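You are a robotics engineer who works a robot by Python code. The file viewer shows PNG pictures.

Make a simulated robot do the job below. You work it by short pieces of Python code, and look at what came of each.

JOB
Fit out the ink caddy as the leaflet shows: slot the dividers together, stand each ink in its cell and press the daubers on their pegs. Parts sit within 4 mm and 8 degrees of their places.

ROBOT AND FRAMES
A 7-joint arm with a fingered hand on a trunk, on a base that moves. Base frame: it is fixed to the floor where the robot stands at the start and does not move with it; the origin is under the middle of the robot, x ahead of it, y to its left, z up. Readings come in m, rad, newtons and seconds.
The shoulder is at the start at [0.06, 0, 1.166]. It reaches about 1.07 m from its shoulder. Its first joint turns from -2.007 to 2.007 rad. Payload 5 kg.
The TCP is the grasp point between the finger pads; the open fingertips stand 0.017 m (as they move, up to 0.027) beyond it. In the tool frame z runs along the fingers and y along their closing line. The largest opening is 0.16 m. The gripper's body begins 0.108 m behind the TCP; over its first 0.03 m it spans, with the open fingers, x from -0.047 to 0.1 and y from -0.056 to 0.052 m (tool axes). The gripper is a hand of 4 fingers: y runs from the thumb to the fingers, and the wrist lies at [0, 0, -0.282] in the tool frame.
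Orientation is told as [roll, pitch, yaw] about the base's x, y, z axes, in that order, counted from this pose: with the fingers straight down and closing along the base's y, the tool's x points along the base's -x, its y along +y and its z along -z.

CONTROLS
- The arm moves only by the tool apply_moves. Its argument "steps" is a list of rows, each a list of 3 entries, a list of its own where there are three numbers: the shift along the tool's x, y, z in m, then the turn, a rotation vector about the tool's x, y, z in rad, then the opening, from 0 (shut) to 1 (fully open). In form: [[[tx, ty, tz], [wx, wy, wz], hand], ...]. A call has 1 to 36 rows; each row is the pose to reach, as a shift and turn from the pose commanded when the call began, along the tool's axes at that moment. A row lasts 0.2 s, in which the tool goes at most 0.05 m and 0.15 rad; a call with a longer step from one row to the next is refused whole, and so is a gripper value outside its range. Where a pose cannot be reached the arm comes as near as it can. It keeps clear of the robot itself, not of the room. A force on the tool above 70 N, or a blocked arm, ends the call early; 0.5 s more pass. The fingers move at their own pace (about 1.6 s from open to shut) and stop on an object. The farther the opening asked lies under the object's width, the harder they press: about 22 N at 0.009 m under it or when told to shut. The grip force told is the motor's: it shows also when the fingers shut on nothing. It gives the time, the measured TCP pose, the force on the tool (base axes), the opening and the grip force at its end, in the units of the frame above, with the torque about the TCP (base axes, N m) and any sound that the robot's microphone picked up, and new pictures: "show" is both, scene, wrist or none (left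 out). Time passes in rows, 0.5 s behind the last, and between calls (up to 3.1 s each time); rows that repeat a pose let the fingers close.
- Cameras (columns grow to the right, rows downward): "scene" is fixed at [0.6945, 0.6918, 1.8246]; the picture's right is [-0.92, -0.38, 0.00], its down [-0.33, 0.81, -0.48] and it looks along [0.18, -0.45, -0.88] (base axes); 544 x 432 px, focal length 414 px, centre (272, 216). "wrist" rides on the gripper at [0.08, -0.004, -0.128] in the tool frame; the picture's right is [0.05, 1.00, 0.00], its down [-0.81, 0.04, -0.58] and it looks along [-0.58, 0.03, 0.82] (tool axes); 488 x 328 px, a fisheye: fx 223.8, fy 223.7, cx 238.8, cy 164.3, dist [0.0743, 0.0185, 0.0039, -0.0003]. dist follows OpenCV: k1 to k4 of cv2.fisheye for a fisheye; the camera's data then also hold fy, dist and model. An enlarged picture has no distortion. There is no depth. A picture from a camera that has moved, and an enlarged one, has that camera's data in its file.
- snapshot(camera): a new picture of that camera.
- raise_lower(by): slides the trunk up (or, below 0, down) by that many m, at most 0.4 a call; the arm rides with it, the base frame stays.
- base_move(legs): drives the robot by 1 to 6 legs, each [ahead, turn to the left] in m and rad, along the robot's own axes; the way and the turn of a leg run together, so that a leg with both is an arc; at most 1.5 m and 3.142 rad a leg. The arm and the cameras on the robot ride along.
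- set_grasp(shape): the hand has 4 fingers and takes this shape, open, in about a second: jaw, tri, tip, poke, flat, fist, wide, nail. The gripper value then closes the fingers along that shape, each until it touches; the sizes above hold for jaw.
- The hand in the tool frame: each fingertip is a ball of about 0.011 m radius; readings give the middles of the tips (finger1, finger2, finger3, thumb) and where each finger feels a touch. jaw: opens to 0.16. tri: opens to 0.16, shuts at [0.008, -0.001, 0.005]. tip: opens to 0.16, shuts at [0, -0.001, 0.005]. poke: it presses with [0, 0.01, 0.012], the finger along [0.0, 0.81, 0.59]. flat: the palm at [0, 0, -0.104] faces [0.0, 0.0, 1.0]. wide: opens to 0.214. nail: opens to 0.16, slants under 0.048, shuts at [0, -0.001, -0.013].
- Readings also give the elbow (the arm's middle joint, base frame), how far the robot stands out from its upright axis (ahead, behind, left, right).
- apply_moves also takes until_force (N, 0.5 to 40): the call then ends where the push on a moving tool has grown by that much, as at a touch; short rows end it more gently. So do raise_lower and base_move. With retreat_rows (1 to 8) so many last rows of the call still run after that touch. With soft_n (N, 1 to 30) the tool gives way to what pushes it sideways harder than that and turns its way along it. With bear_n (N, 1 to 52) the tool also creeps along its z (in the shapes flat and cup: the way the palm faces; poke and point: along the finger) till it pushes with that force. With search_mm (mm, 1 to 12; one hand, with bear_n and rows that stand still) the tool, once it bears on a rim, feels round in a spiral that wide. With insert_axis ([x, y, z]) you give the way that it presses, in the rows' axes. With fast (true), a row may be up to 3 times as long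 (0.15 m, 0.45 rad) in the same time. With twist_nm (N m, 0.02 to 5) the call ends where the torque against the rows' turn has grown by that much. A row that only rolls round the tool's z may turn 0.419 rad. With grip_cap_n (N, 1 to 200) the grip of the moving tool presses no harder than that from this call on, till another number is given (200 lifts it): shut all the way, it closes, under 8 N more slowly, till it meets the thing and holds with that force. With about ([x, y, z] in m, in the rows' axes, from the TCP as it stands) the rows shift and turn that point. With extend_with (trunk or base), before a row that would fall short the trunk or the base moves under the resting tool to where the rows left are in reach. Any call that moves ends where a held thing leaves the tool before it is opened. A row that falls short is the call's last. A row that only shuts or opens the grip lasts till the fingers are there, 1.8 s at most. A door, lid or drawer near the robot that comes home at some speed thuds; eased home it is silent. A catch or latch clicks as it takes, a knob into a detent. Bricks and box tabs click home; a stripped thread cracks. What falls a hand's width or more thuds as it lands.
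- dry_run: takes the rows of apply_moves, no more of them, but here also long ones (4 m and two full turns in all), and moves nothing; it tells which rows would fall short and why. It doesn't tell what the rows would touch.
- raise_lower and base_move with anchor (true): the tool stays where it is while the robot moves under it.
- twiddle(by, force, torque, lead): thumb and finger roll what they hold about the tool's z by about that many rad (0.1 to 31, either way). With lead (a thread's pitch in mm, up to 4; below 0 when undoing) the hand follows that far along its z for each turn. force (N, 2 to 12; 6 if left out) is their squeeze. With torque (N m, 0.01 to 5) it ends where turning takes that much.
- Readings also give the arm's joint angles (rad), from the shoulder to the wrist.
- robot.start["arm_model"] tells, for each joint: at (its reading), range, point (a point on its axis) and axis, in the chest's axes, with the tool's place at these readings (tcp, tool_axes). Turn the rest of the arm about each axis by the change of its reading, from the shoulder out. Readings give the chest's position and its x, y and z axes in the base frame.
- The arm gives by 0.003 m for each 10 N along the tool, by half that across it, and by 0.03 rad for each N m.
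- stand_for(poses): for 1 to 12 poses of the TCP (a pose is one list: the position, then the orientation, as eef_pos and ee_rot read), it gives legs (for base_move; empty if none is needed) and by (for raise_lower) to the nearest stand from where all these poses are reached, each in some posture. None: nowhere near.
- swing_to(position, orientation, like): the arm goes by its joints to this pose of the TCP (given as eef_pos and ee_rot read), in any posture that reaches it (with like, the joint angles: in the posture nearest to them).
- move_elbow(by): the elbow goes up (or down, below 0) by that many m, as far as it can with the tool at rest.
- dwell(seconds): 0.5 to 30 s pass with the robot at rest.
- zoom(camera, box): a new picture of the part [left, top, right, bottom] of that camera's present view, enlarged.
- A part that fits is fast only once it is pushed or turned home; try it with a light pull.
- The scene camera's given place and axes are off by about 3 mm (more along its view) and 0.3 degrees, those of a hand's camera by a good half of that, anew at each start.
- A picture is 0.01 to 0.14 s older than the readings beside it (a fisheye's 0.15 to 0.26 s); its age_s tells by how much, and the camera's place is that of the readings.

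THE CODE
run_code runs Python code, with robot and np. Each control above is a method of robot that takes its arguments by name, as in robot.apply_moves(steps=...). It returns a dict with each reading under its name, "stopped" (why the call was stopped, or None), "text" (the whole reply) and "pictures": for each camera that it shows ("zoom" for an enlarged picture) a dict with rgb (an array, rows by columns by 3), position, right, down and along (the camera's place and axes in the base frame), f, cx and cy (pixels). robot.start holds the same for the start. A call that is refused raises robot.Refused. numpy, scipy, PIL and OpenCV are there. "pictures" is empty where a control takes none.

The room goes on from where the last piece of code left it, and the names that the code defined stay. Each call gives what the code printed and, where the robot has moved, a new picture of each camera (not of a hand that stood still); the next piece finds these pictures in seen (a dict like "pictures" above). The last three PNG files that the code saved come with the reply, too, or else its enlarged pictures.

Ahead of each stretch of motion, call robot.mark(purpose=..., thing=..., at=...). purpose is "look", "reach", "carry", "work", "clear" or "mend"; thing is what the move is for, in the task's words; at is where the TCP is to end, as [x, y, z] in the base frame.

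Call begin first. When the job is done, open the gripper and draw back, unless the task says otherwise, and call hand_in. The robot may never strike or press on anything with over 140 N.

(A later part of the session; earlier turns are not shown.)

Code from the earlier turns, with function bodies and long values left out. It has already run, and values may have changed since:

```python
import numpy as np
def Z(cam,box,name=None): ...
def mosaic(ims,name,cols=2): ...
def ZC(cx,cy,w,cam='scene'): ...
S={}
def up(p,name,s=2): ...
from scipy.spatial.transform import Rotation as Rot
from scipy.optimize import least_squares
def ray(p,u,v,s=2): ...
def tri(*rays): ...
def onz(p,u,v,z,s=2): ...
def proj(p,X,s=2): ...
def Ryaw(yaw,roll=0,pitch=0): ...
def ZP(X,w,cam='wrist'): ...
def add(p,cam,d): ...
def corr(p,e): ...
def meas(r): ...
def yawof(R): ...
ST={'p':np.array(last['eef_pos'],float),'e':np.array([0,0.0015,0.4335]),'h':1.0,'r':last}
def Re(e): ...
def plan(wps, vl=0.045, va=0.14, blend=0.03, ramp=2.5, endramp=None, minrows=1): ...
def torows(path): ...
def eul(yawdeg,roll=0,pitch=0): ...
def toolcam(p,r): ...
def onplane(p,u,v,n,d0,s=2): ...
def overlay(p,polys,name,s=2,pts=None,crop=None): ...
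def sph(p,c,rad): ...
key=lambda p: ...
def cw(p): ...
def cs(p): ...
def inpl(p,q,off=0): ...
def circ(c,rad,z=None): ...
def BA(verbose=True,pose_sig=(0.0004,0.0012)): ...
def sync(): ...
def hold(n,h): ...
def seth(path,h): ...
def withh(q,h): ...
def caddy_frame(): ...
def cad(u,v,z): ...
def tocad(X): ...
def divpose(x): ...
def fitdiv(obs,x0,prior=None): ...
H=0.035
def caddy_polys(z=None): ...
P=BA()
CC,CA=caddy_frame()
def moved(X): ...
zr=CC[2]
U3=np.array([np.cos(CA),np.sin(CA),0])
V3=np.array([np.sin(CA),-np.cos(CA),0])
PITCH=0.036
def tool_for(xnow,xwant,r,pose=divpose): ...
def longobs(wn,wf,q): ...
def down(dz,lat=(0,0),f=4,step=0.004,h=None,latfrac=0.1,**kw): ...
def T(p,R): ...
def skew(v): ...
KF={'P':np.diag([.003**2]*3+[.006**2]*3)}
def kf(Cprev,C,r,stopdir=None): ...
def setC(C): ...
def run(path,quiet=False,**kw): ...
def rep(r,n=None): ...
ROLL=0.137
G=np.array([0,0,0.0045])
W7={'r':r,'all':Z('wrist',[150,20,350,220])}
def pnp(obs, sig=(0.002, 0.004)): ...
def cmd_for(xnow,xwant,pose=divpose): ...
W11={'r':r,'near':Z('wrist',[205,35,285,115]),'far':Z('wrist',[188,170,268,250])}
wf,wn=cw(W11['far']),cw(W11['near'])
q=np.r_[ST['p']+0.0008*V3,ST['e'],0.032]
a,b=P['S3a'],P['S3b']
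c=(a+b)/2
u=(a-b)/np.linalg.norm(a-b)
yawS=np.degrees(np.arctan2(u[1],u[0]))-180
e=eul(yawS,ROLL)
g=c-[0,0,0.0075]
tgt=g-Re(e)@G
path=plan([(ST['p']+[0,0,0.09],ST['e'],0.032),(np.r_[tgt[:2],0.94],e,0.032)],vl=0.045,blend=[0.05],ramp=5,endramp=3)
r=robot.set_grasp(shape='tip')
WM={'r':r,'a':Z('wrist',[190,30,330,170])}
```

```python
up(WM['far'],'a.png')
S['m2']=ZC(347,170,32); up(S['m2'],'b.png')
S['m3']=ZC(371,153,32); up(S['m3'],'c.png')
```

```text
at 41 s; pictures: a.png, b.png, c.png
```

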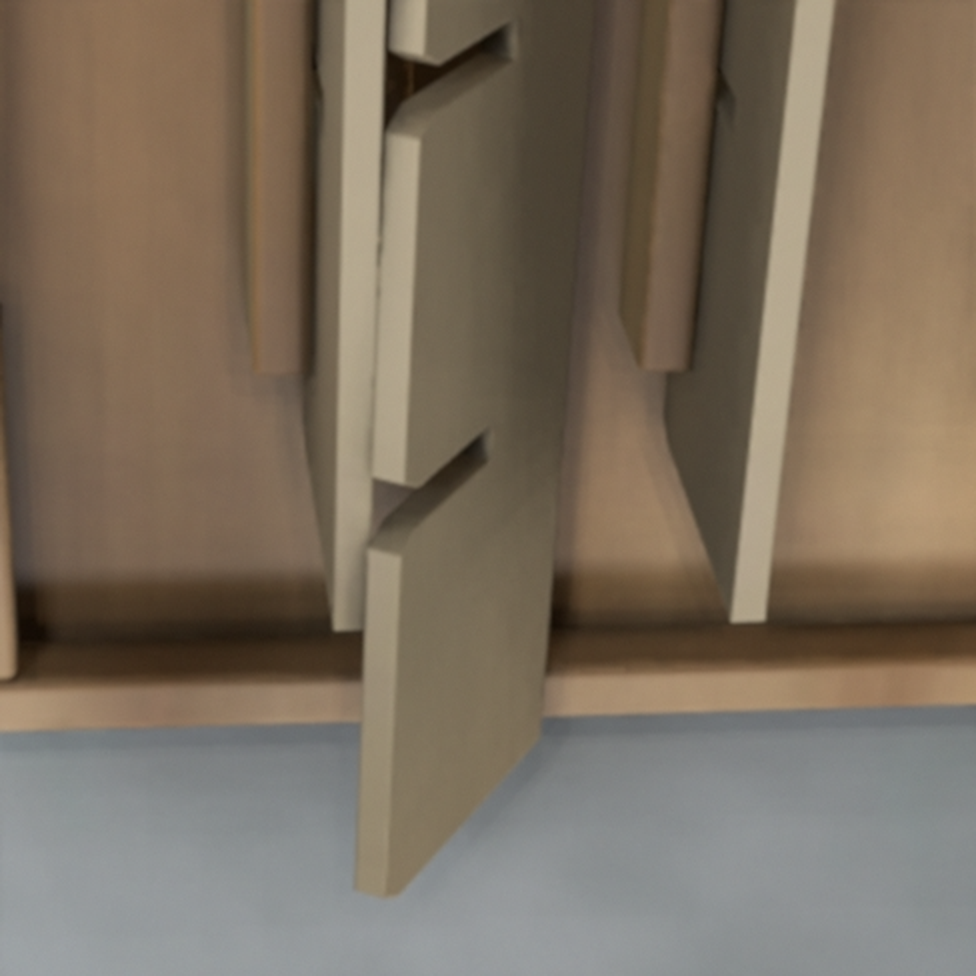

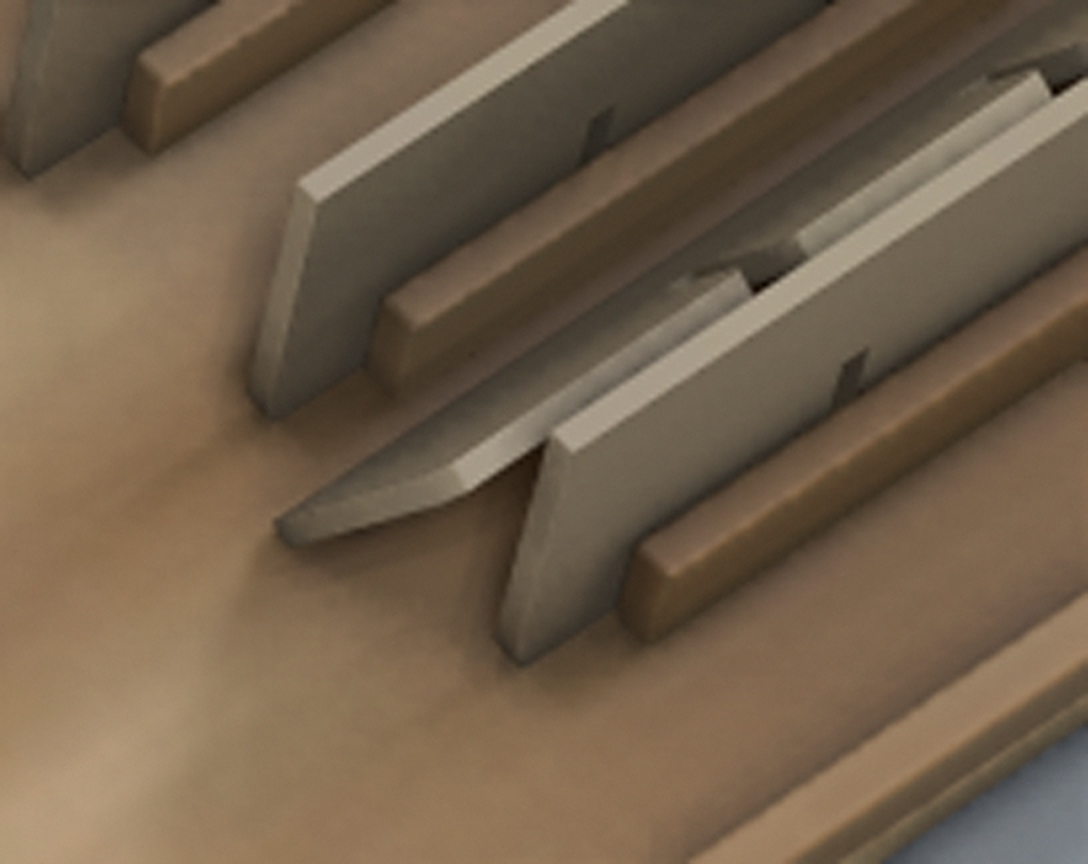

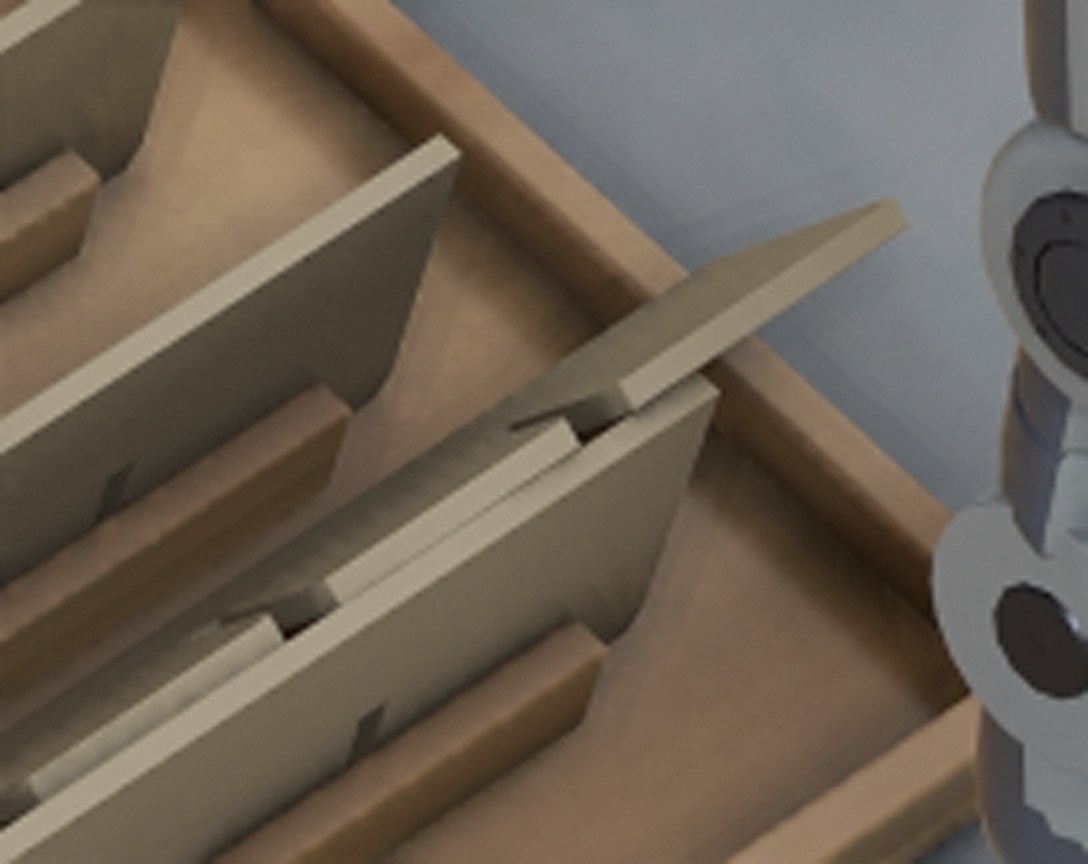

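```python
add(WM['near'],'w',{'S2a':(787,295)});add(WM['far'],'w',{'S2b':(749,621)});add(WM['a'],'w',{'S1a':(720,199),'S1b':(597,842)})
add(W7['all'],'w',{'L1a':(422,262),'L1b':(389,933)})
CC0,CA0=CC.copy(),CA
P=BA()
a,b=P['S3a'],P['S3b'];cS=(a+b)/2;uS=(a-b)/np.linalg.norm(a-b);uS[2]=0;nS=np.array([uS[1],-uS[0],0])
def toS(X): return np.array([(X-cS)@uS,(X-cS)@nS,X[2]])
def traypose(x):
    A=np.stack([uS,-nS,[0,0,1]],1)
    return cS*[1,1,0]+x[0]*uS+x[1]*nS+np.array([0,0,x[2]]),A@Rot.from_euler('xyz',[x[4],x[5],x[3]]).as_matrix()
wn,wf=cw(WM['near']),cw(WM['far']);m2,m3=cs(S['m2']),cs(S['m3']);h=.0015
obs=[(wn,(.0737,-h,H),(377,152),3),(wn,(.0737,h,H),(413,153),3),(wn,(.0752,h,0),(584,146),3),(wf,(-.0737,-h,H),(356,889),3),(wf,(-.0737,h,H),(386,897),3),(wf,(-.0752,h,0),(541,738),3),(wf,(-.0388,h,H),(402,555),4),
(m2,(.0752,h,0),(276,524),12),(m2,(.0737,h,H),(453,466),12),(m3,(-.0737,h,H),(891,199),12),(m3,(-.0752,h,0),(712,261),12)]
def fitpose(obs,x0,pose):
    def res(x):
        o,A=pose(x)
        return np.concatenate([(proj(p,o+A@np.array([m[0],-m[1],m[2]]))[0]-uv)/sg for p,m,uv,sg in obs])
    s=least_squares(res,x0,x_scale=1e-3);sd=np.sqrt(np.diag(np.linalg.inv(s.jac.T@s.jac)))
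    print('fit',s.x,'sd',sd,'\nres',np.round(s.fun,1));return s.x
xf=fitpose(obs,[-0.008,0.02,0.81,0,-0.5,0.05],traypose)
o,A=traypose(xf)
for m in [(.0752,0,0),(.0737,0,H),(-.0752,0,0),(-.0737,0,H),(-.062,0,H-.008)]: print(m,toS(o+A@np.array(m)))
print('S3 ends',toS(onz(wn,338,271,a[2])),toS(onz(wf,348,630,a[2])),'S2',toS(P['S2b']),'S1',toS(P['S1b']),'pink',toS(P['pink']),'teal',toS(P['teal']))
print('rim',toS(onz(wf,700,672,0.8125)),toS(onz(wf,700,712,0.8125)))
WM['fing']=Z('wrist',[290,90,470,270]);up(WM['fing'],'a.png')
```

```text
Es [-0.0031  0.0036 -0.0013  0.0021  0.0033 -0.0004] 
Ew [ 0.0001 -0.0003 -0.0014 -0.0025 -0.0022 -0.0027] sd [0.0003 0.0003 0.0009 0.0014 0.0012 0.0012]
views [[ 0.0001 -0.0002 -0.0001  0.0006  0.0004  0.0006]
 [ 0.0018 -0.0051 -0.0049  0.001  -0.0011 -0.0001]
 [-0.0001 -0.0003  0.0002 -0.0004 -0.0013  0.0004]
 [-0.0003  0.0001 -0.     -0.0004  0.0001 -0.0023]
 [ 0.0001 -0.0005 -0.0002  0.0012  0.0003  0.0002]
 [ 0.0008  0.0006  0.     -0.001   0.0008  0.0002]]
rms px 0.9859444789857865 [('c_nl', 's', [-1.8, -4.0])]
fit [-0.0108  0.0215  0.8121 -0.0186 -0.5457  0.0542] sd [0.0002 0.0002 0.0005 0.0015 0.0068 0.0053] 
res [-0.1  0.2 -0.   0.8 -0.  -0.9  0.2 -0.2  0.2  0.1 -0.4  1.   0.  -1.6 -0.2 -0.5 -0.2 -0.4  0.3 -0.1  0.2 -0.2]
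(0.0752, 0, 0) [0.0643 0.0229 0.808 ]
(0.0737, 0, 0.035) [0.0648 0.0047 0.838 ]
(-0.0752, 0, 0) [-0.0858  0.0201  0.8162]
(-0.0737, 0, 0.035) [-0.0824  0.002   0.846 ]
(-0.062, 0, 0.027000000000000003) [-0.0712  0.0063  0.8385]
S3 ends [0.0573 0.0003 0.842 ] [-0.0571 -0.0002  0.842 ] S2 [-0.0571  0.035   0.8421] S1 [-0.057   0.0699  0.8421] pink [-0.0247  0.1293  0.8751] teal [0.0829 0.1018 0.8752]
rim [-0.0811  0.0379  0.8125] [-0.0858  0.0383  0.8125]
at 41 s; pictures: a.png
```

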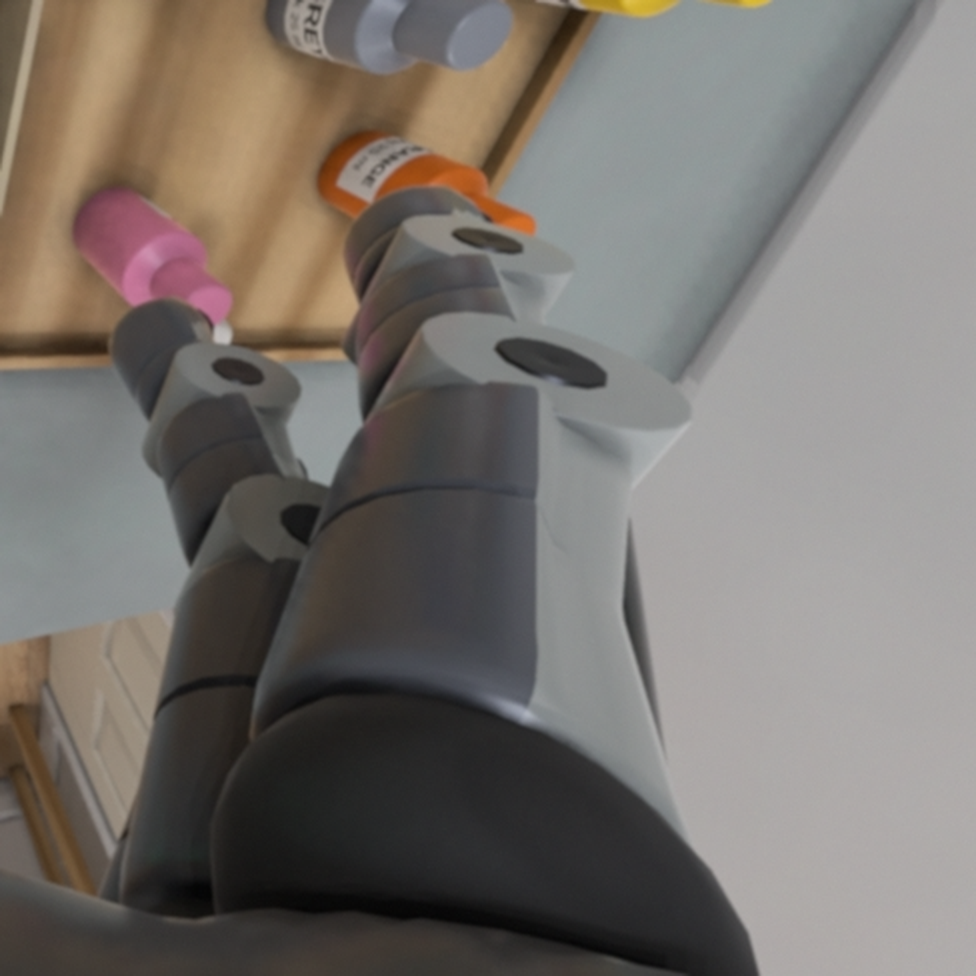

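```python
CC,CA=CC0,CA0
o,A=traypose(xf)
Rg=np.stack([A[:,0],-A[:,1],-A[:,2]],1)@Rot.from_rotvec([-0.13,0,0]).as_matrix()
eg=yawof(Rg);print(eg)
gp=o+A@np.array([-0.064,0,H-0.0065]);tgt=gp-Rg@G;pre=tgt+A[:,2]*0.024
print(tgt,toS(gp))
path=seth(plan([(pre+A[:,2]*0.04,eg*0.85+ST['e']*0.15,0.09),(pre,eg,0.09)],vl=0.02,va=0.07,blend=0.025,ramp=2,endramp=3),0.09)
print(len(path),[np.round(q[2],3) for q in path]);print(robot.dry_run(steps=torows(path))['text'])
robot.mark(purpose='mend',thing='fallen long divider',at=tgt.tolist())
r=run(path+[path[-1]]);print(r['fingertips'],r['joint angles'])
W13={'r':r,'all':Z('wrist',[150,20,350,220])}
def outline(o,A,n=0): return [o+A@np.array([m[0],-n,m[1]]) for m in [(.0737,H),(.0752,.031),(.0752,0),(-.0752,0),(-.0752,.031),(-.0737,H),(.0737,H)]]
overlay(cw(W13['all']),[outline(o,A,.0015),[gp]],'a.png')
S['m4']=ZC(368,152,64);up(S['m4'],'b.png')
```

```text
[ 0.6757 -0.0542 -2.1244]
[ 0.6921 -0.1471  0.8434] [-0.0731  0.0055  0.8399]
11 [np.float64(0.936), np.float64(0.931), np.float64(0.926), np.float64(0.92), np.float64(0.915), np.float64(0.909), np.float64(0.902), np.float64(0.892), np.float64(0.877), np.float64(0.868), np.float64(0.864)]
would fall short: row 7, 8, 9, 10, 11 (row 7: joint 4 at its end (1 is at the shoulder); short by 0.01 m and 0.052 rad; the last pose is in reach with the trunk moved by 0.05 m; with extend_with the robot looks for a place from which the rows are in reach)
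fingertips at the last pose, as now bent (base frame): [[0.775, -0.157, 0.948], [0.746, -0.176, 0.913], [0.743, -0.207, 0.95], [0.625, -0.108, 0.804]]
t=43.7 rows=12 pos=[0.6821, -0.1167, 0.9097] rot=[0.476, -0.037, -2.118] err_mm=[ 0.  22.9 45.8] derot=[-0.2    0.017  0.006] F=[0.6, 0.2, 0.6] T=[0.01, -0.03, 0.0] w=0.0244 ff=1.8 stop=
   | out of reach, approached as far as the arm can: row 7 (row 7: joint 4 at its end (1 is at the shoulder); short by 0.011 m and 0.052 rad)
[[0.0304, 0.1231, -0.0133], [0.0006, 0.0175, 0.006], [-0.0297, 0.125, -0.0152], [-0.0004, -0.0299, 0.0034]] [1.801, 0.351, 0.616, 2.56, 0.585, -0.241, -0.771]
at 44 s; pictures: scene, wrist, a.png, b.png
```

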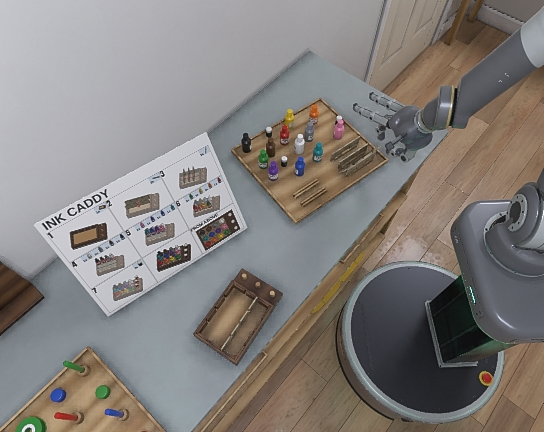

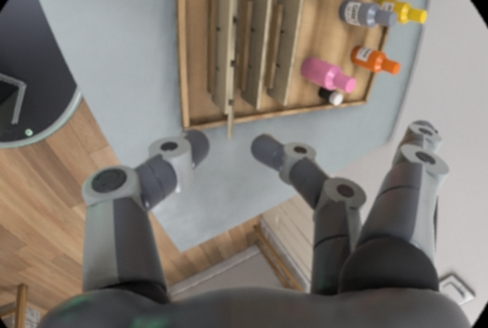

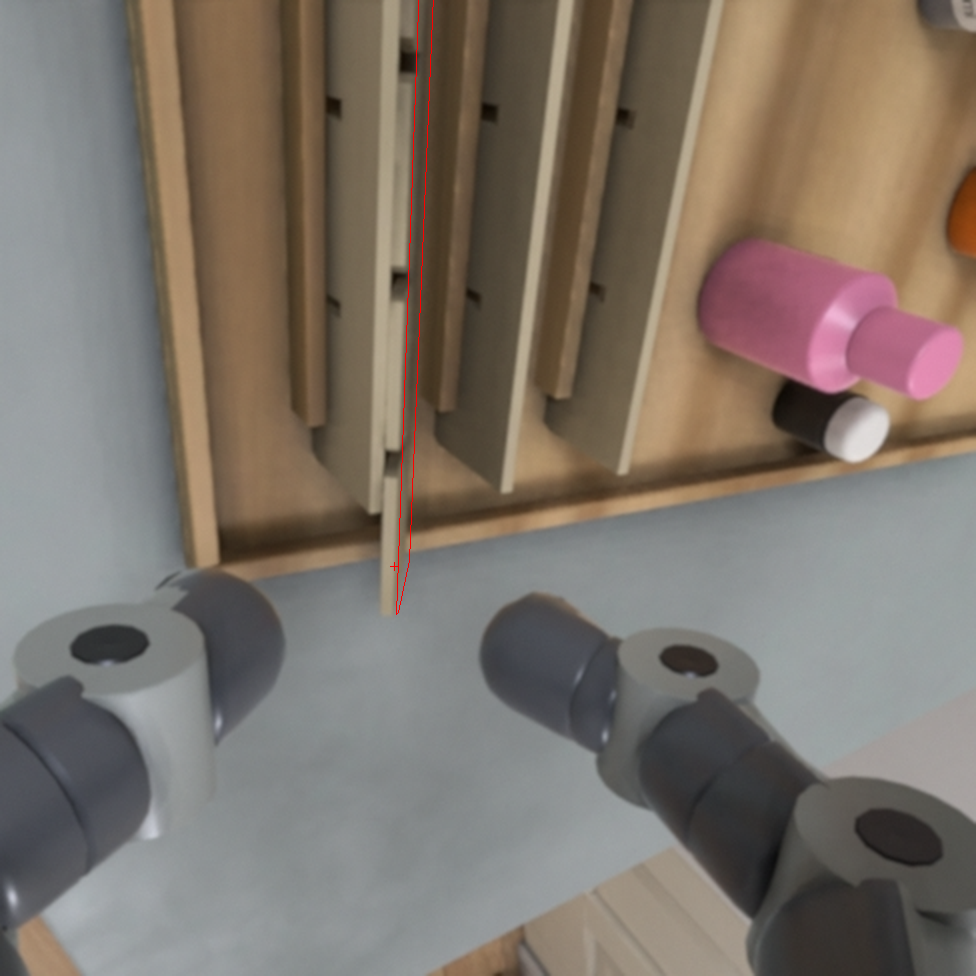

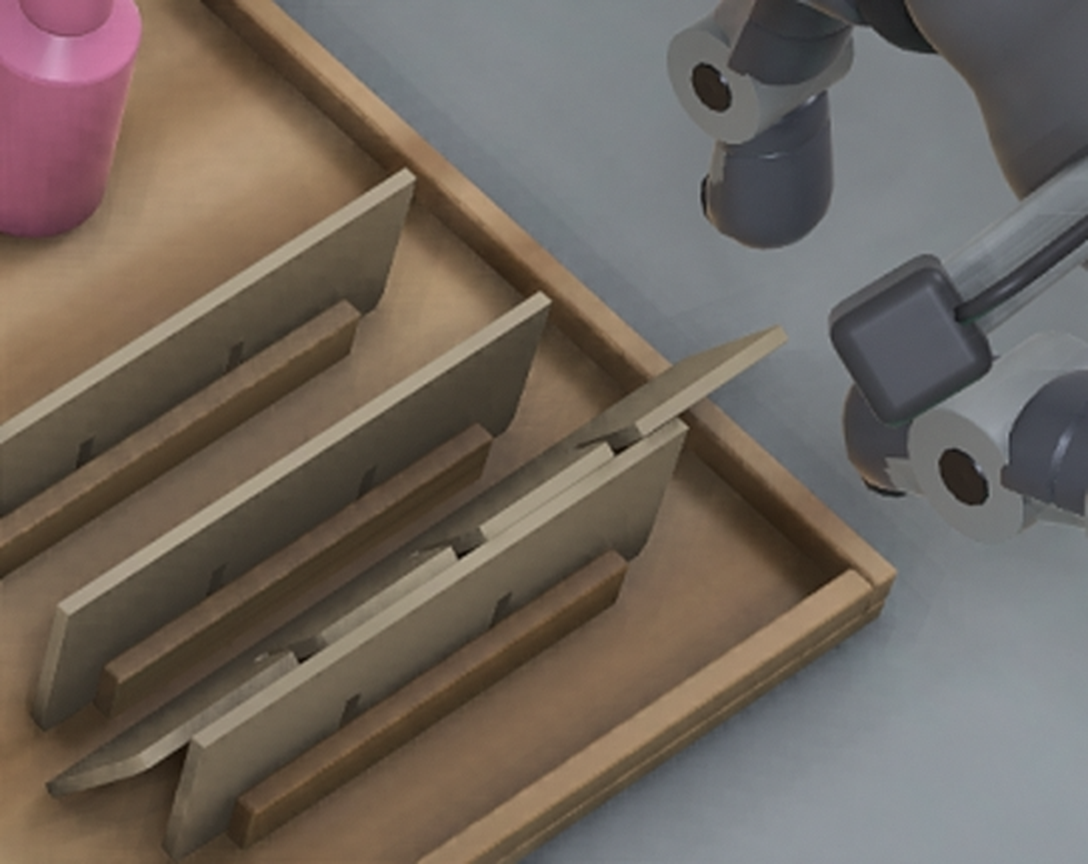

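```python
r=robot.raise_lower(by=0.12,anchor=True);ST['r']=r;sync();rep(r);print(r['joint angles'],r['elbow'],r['fingertips'],r['chest position'])
ST['h']=0.09
KF['P']=np.diag([.002**2]*3+[.006**2]*3)
path=seth(plan([(pre,eg,0.09),(tgt,eg,0.09)],vl=0.015,va=0.06,blend=0.01,ramp=2,endramp=3),0.09)
print(robot.dry_run(steps=torows(path))['text'])
```

```text
t=46.2 rows=None pos=[0.6813, -0.1176, 0.9082] rot=[0.476, -0.037, -2.118] err_mm=[0. 0. 0.] derot=[0. 0. 0.] F=[-0.1, 0.1, -0.2] T=[0.03, 0.02, -0.01] w=0.0144 ff=0.1 stop=
[1.759, 0.813, 0.527, 2.487, 0.525, -0.665, -0.667] [0.4569, -0.1218, 1.5247] [[0.0302, 0.1238, -0.0148], [0.0006, 0.0175, 0.006], [-0.0297, 0.125, -0.0152], [-0.0003, -0.0201, 0.0042]] [0.3089, 0.1421, 1.2862]
every row is in reach
fingertips at the last pose, as now bent (base frame): [[0.785, -0.163, 0.932], [0.708, -0.156, 0.85], [0.754, -0.215, 0.935], [0.681, -0.141, 0.828]]
at 46 s; pictures: scene, wrist
```

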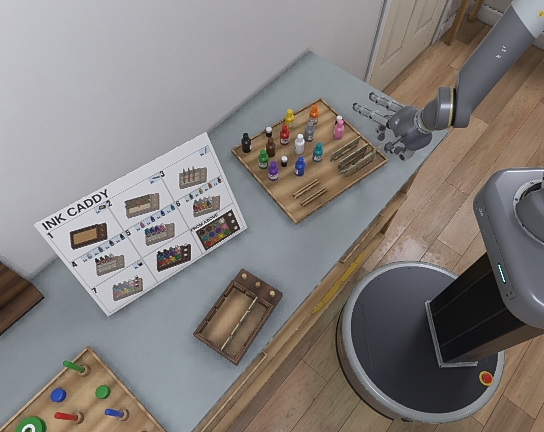

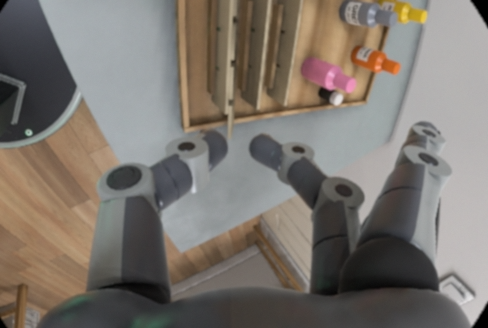

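```python
def go(path,check=True,**kw):
    if check:
        t=robot.dry_run(steps=torows(path))['text']
        if not t.startswith('every row is in reach'): raise RuntimeError(t)
    return run(path,**kw)
path=seth(plan([(pre,eg,0.09)],vl=0.018,va=0.06,ramp=2,endramp=3),0.09)
r=go(path+[path[-1]]);print(r['fingertips'],r['joint angles'])
W13={'r':r,'all':Z('wrist',[190,80,310,200])}
overlay(cw(W13['all']),[outline(o,A,.0015),outline(o,A,-.0015),[gp],([P['S3b']],(0,255,0)),([P['S2b']],(0,255,0))],'a.png')
```

```text
t=48.1 rows=7 pos=[0.6832, -0.1391, 0.8652] rot=[0.677, -0.053, -2.125] err_mm=[1.1 0.5 1.3] derot=[ 0.001  0.001 -0.001] F=[-0.6, 0.7, -0.1] T=[0.02, -0.02, 0.02] w=0.0144 ff=0.2 stop=
[[0.0302, 0.1253, -0.0149], [0.0006, 0.0175, 0.006], [-0.0297, 0.125, -0.0152], [-0.0003, -0.0201, 0.0042]] [1.747, 1.045, 0.377, 2.454, 0.239, -1.065, -0.353]
at 48 s; pictures: scene, wrist, a.png
```

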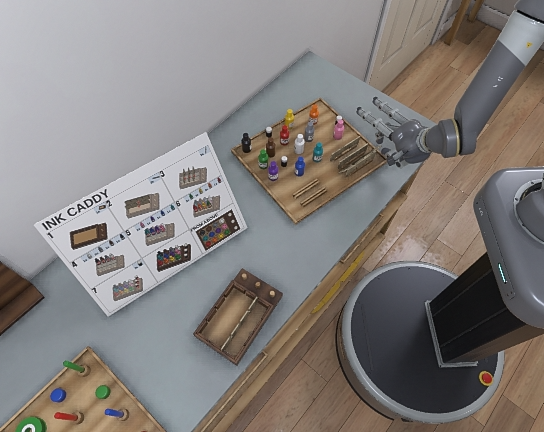

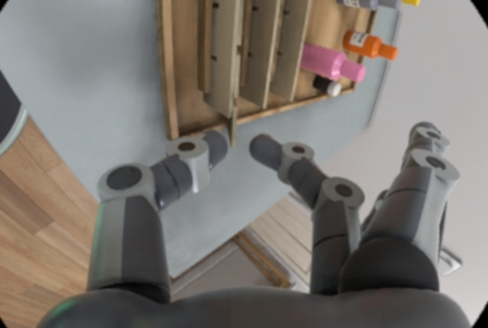

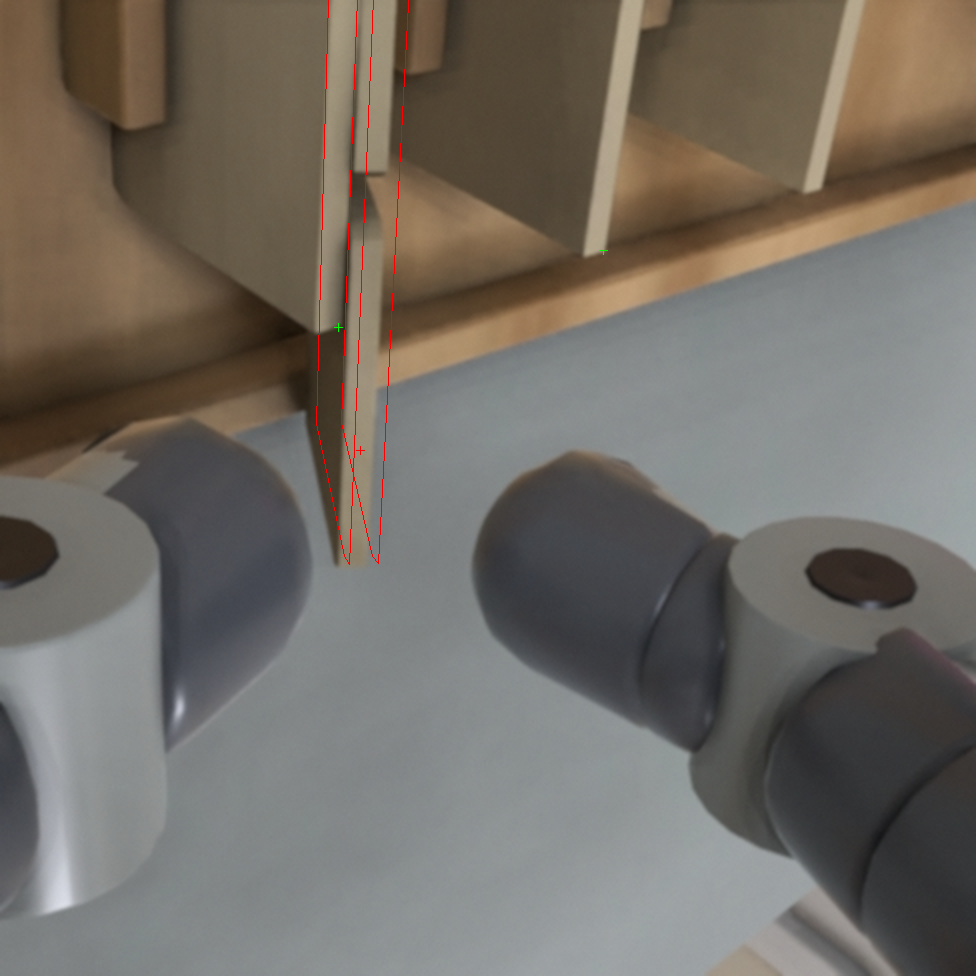

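```python
t,R=meas(W13['r']);tg2=tgt-R[:,1]*0.0009-(t-ST['p'])*0.7
path=seth(plan([(tg2,eg,0.09)],vl=0.005,ramp=1),0.09)
r=go(path,until_force=4)
if not r['stopped']:
    r=run(hold(2,0));print(r['fingertips'])
W14={'r':r,'all':Z('wrist',[170,10,350,190])}
overlay(cw(W14['all']),[outline(o,A,.0015),outline(o,A,-.0015),[gp],([P['S3b']],(0,255,0)),([P['S2b']],(0,255,0))],'a.png')
S['m5']=ZC(362,156,64);up(S['m5'],'b.png')
```

```text
t=49.7 rows=6 pos=[0.6927, -0.1475, 0.842] rot=[0.677, -0.053, -2.125] err_mm=[ 1.3 -0.6 -0.7] derot=[ 0.001  0.001 -0.001] F=[0.2, -0.6, 0.2] T=[0.01, 0.0, 0.02] w=0.0144 ff=0.1 stop=
t=51.0 rows=2 pos=[0.6925, -0.1472, 0.8421] rot=[0.677, -0.053, -2.125] err_mm=[ 0.5 -0.1 -0.3] derot=[ 0.001  0.001 -0.   ] F=[0.4, 0.0, 0.2] T=[0.0, 0.0, 0.01] w=0.0 ff=22.4 stop=
   | mean force: [0.04, -0.18, 0.23]
   | touch: [-, [0.0006, 0.0009, 0.0051], -, [-0.0005, -0.0027, 0.003]]
[[0.0303, 0.1172, -0.0078], [0.0008, 0.0086, 0.0057], [-0.0295, 0.1166, -0.0077], [-0.0004, -0.0122, 0.0029]]
at 51 s; pictures: scene, wrist, a.png, b.png
```

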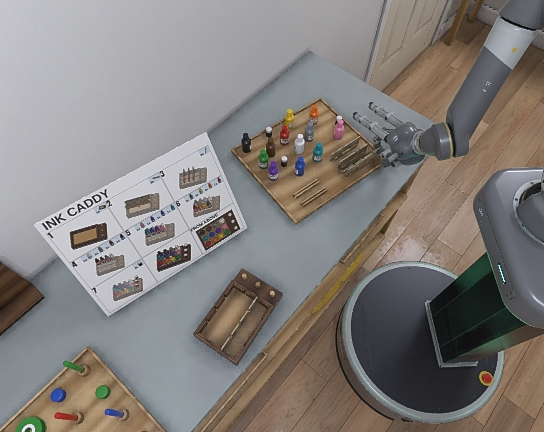

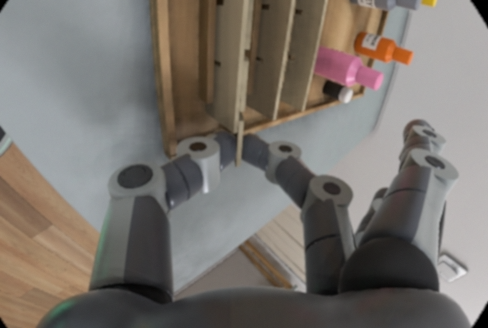

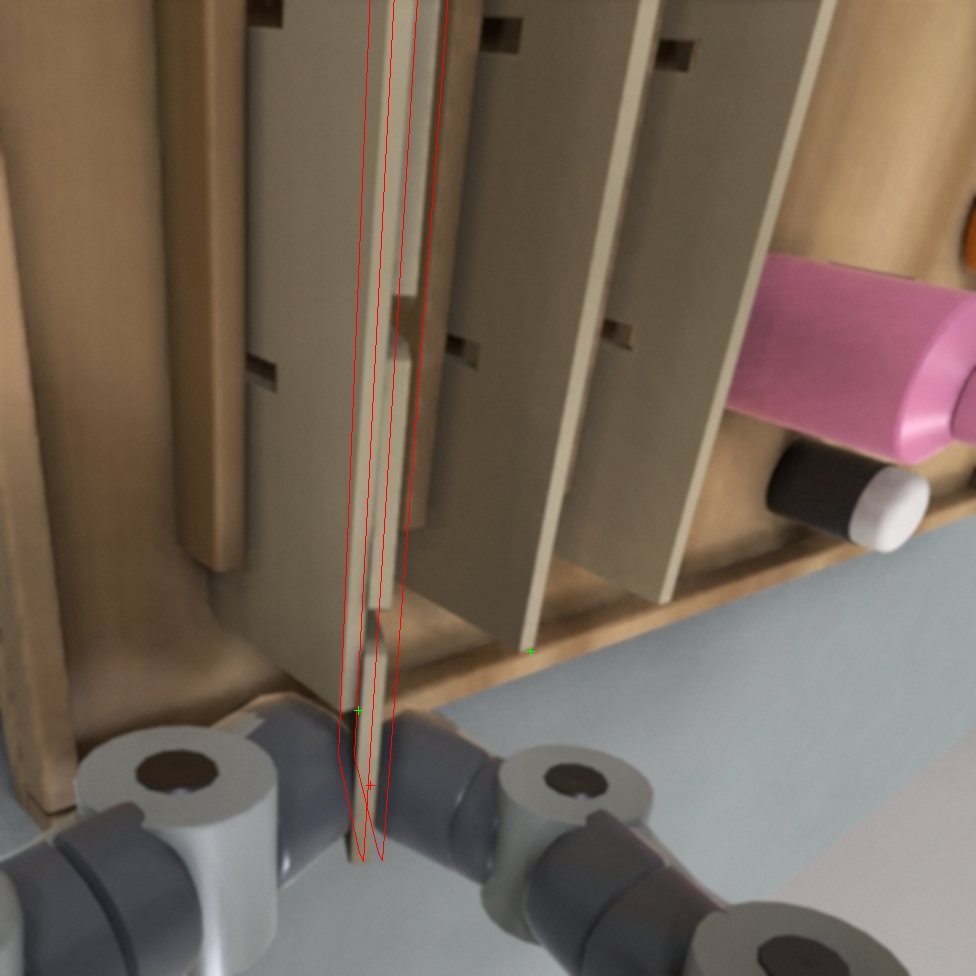

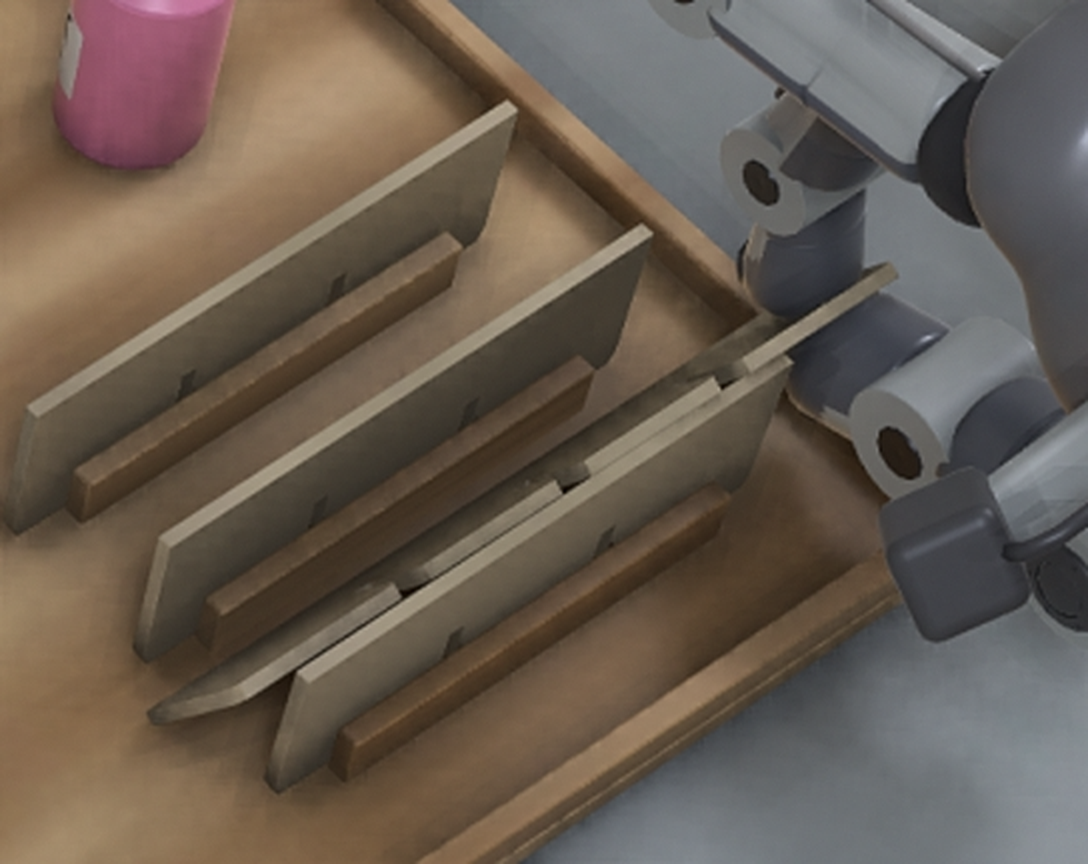

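```python
rg=ST['r']
robot.mark(purpose='mend',thing='fallen long divider',at=(ST['p']+[0,0,0.05]).tolist())
path=plan([(ST['p']+[0,0,0.05]+0.002*nS,ST['e'],0)],vl=0.01,ramp=3,endramp=2)
r=go(path);print(r['fingertips'],r['joint angles'])
tg,Rg_=meas(rg);t4,R4=meas(r)
def moved(X): return t4+R4@(Rg_.T@(X-tg))
W15={'r':r,'all':Z('wrist',[170,0,360,190])}
overlay(cw(W15['all']),[[moved(x) for x in outline(o,A,.0015)]],'a.png')
S['m6']=ZC(362,150,64);overlay(cs(S['m6']),[[moved(x) for x in outline(o,A,.0015)]],'b.png')
```

```text
t=52.8 rows=7 pos=[0.6919, -0.1485, 0.894] rot=[0.673, -0.052, -2.125] err_mm=[-2.  -0.3  1.7] derot=[-0.004  0.001 -0.   ] F=[-0.1, 0.6, -0.3] T=[0.03, 0.0, -0.02] w=0.0 ff=22.2 stop=
   | touch: [-, [-0.0003, 0.0013, 0.0052], -, [0.0003, -0.0027, 0.004]]
[[0.0304, 0.0948, 0.0051], [0.0008, 0.0086, 0.0057], [-0.0307, 0.1008, 0.0017], [-0.0004, -0.0111, 0.0033]] [1.672, 0.918, 0.34, 2.471, 0.215, -0.974, -0.276]
at 53 s; pictures: scene, wrist, a.png, b.png
```

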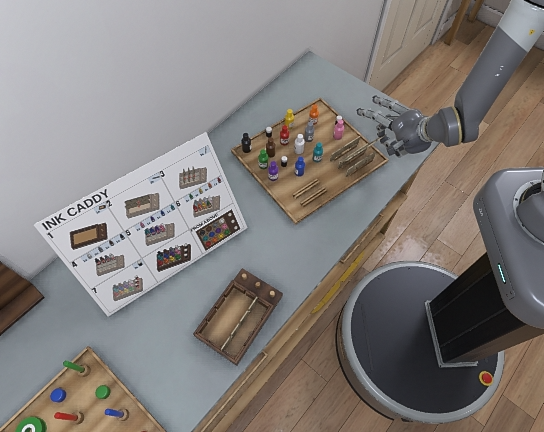

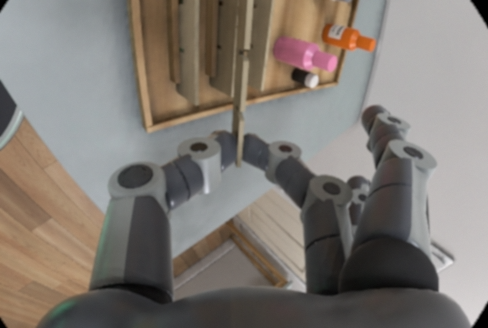

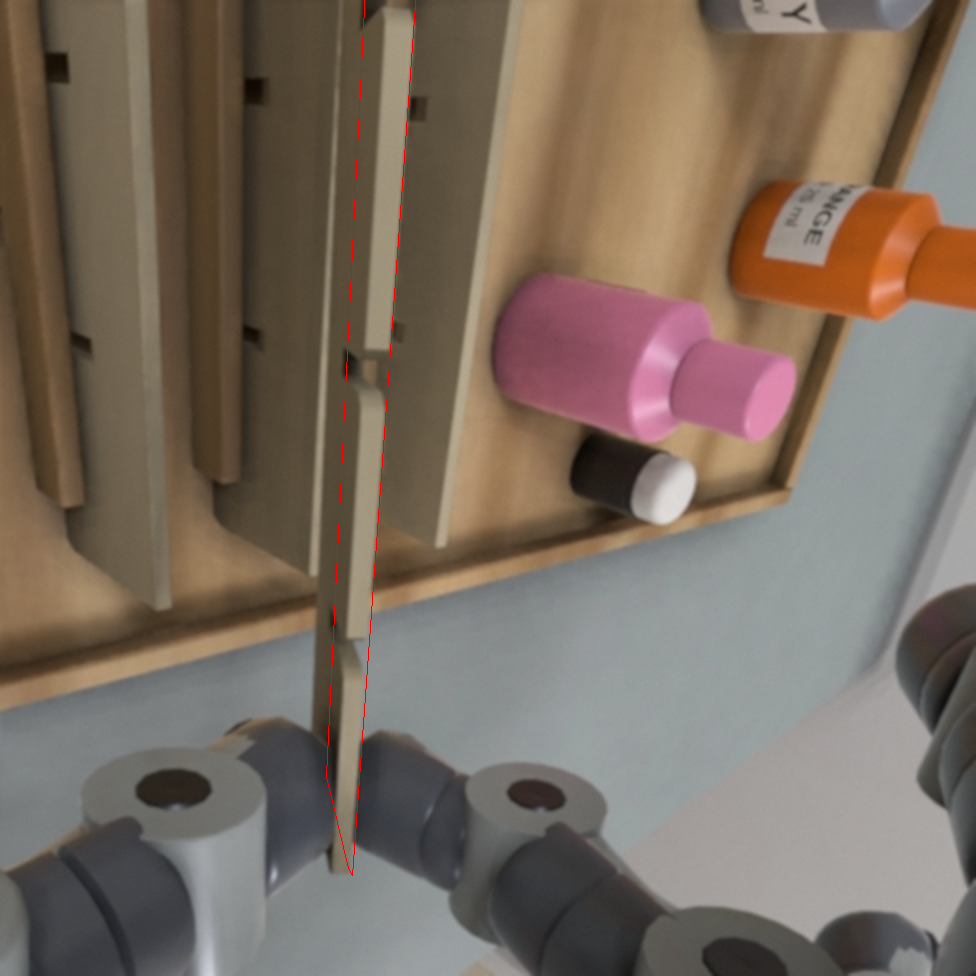

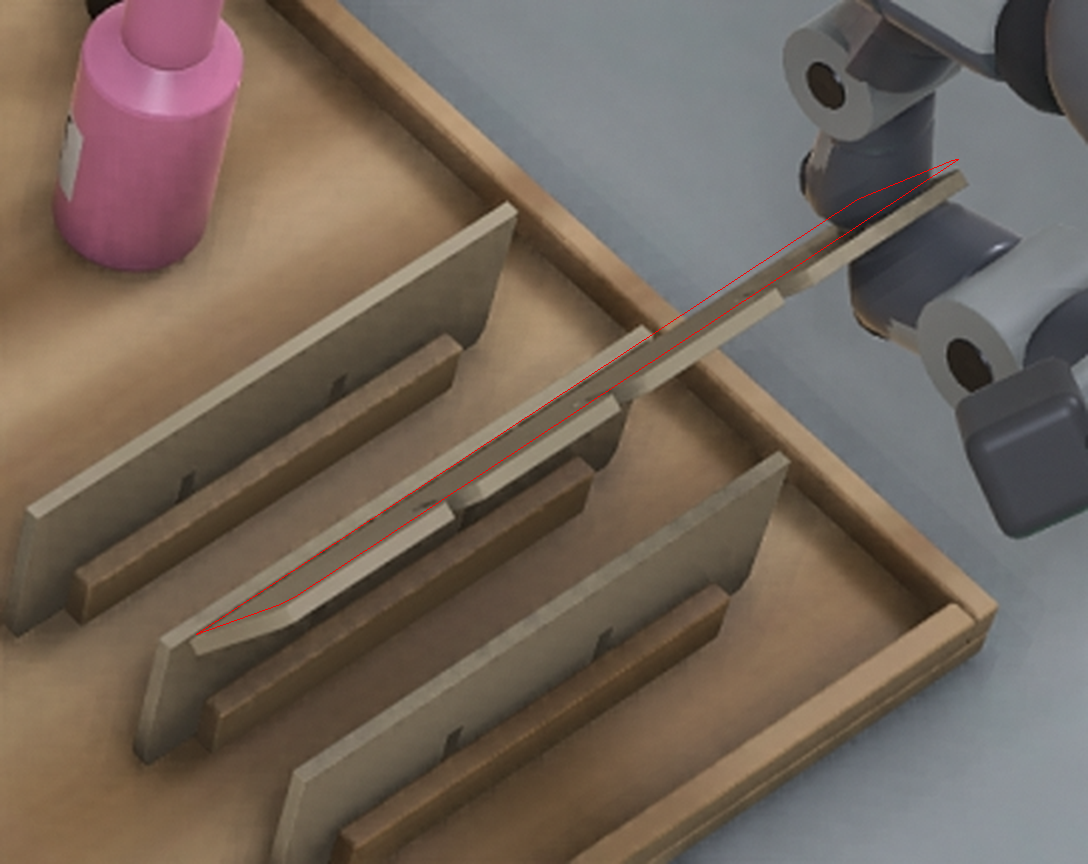

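```python
e=eul(np.degrees(CA)-180,0.15);g=cad(-0.064,PITCH/2,zr+0.014+H-0.0065);tgt=g-Re(e)@G
robot.mark(purpose='carry',thing='second long divider',at=(tgt-[0,0,0.035]).tolist())
p0=ST['p'].copy()
path=plan([(p0+[0.03,0.06,0.05],ST['e']*0.6+e*0.4,0),(np.r_[tgt[:2]-[0.01,0.04],0.935],e,0),(tgt,e,0)],vl=0.035,va=0.09,blend=[0.04,0.04],ramp=4,endramp=5)
r=go(path+[path[-1]]);print(r['fingertips'],r['joint angles'])
W16={'r':r,'all':Z('wrist',[150,0,350,200])};up(W16['all'],'a.png')
S['m7']=ZC(221,342,50);up(S['m7'],'b.png')
```

```text
t=57.9 rows=24 pos=[0.8828, 0.4188, 0.8801] rot=[0.153, 0.002, -1.751] err_mm=[-1.   0.8 -0.5] derot=[0.003 0.002 0.002] F=[-0.5, 0.2, -1.2] T=[0.0, -0.03, 0.01] w=0.0 ff=22.3 stop=
   | touch: [-, [-0.0006, 0.0002, 0.0058], -, [-0.0001, -0.0029, 0.0044]]
[[0.0304, 0.0948, 0.0051], [0.0008, 0.0086, 0.0057], [-0.0296, 0.095, 0.005], [-0.0004, -0.0111, 0.0033]] [0.297, 0.979, 0.456, 1.763, 2.285, -0.628, -1.508]
at 58 s; pictures: scene, wrist, a.png, b.png
```

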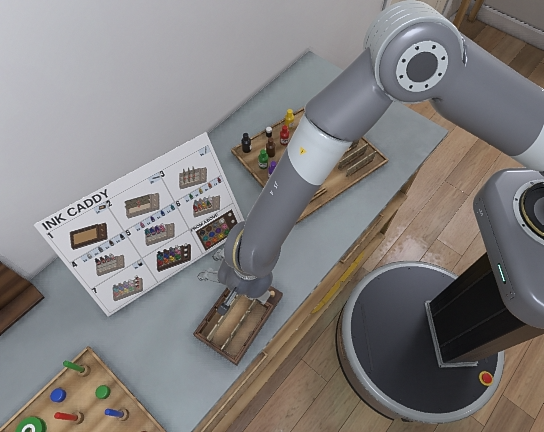

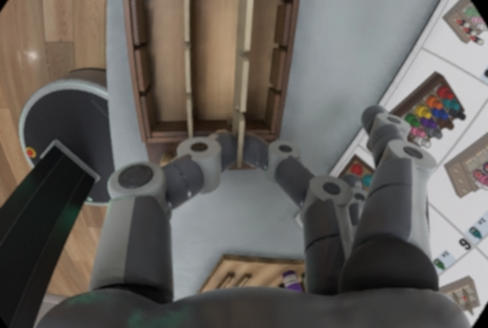

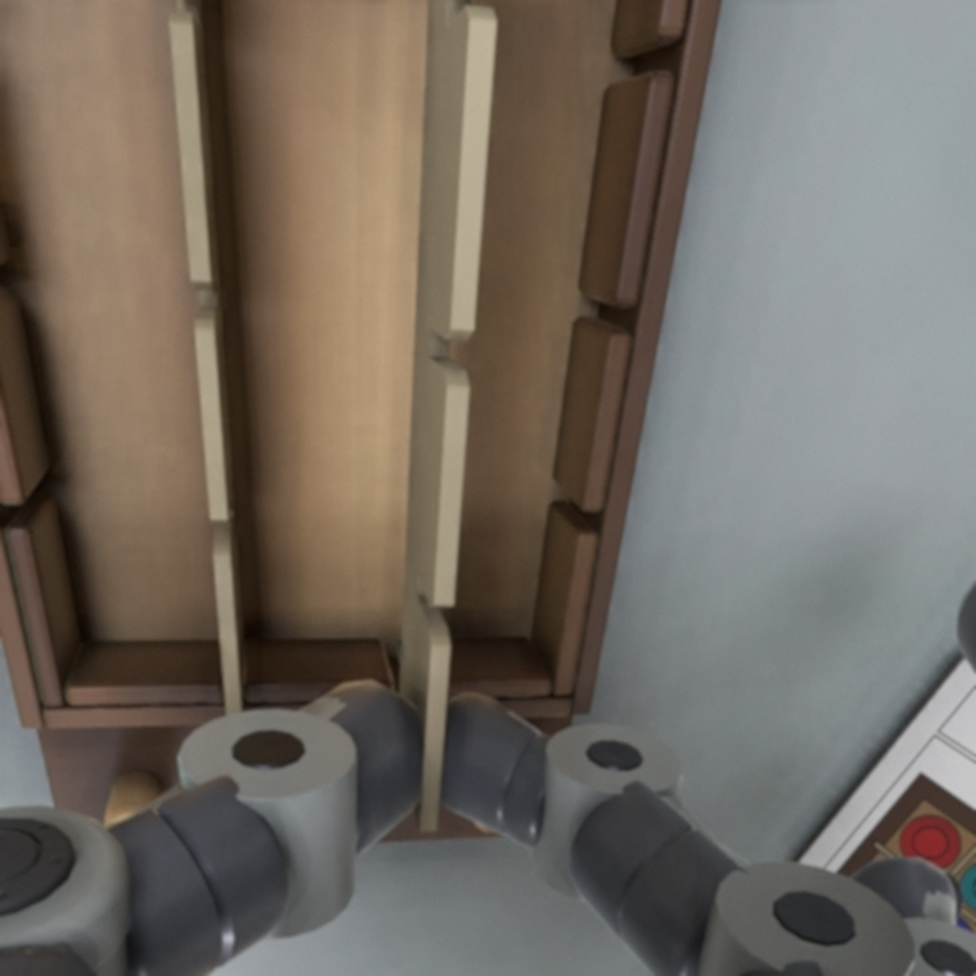

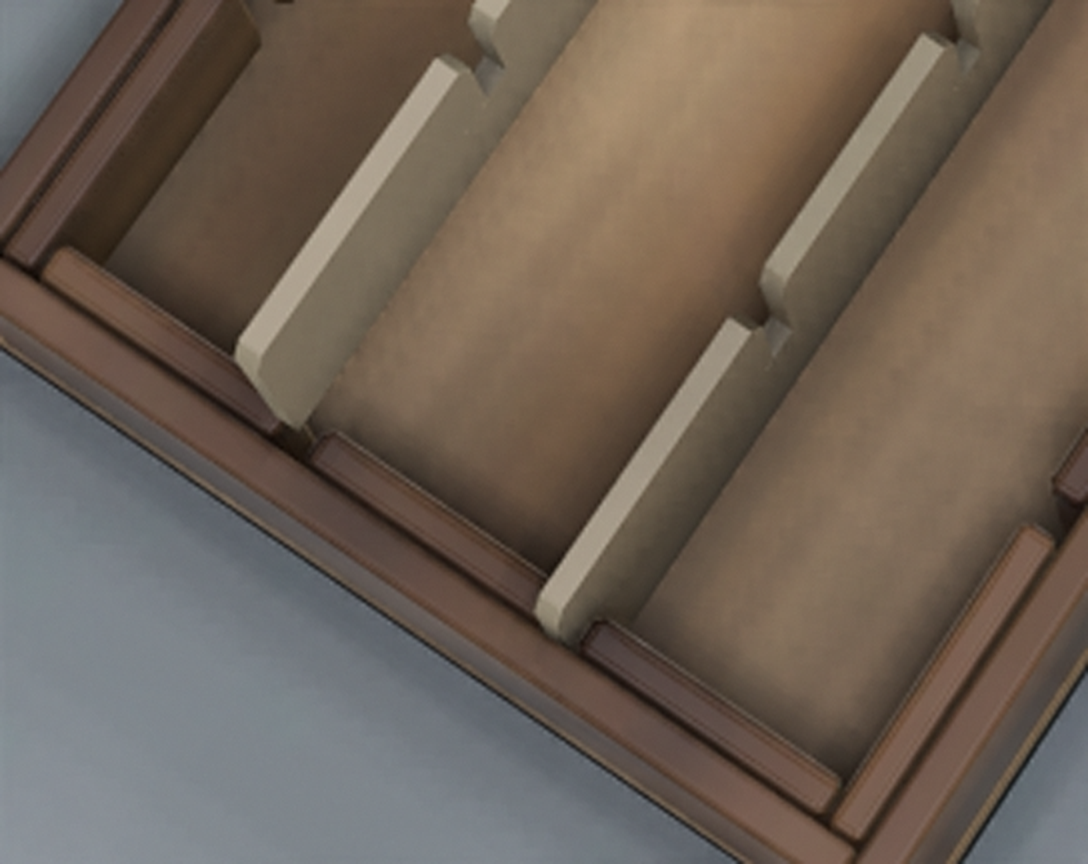

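```python
W16['mid']=Z('wrist',[215,0,305,90]);up(W16['mid'],'a.png')
W16['low']=Z('wrist',[205,85,295,175]);up(W16['low'],'b.png')
S['m8']=ZC(228,322,70);up(S['m8'],'c.png')
```

```text
at 58 s; pictures: a.png, b.png, c.png
```

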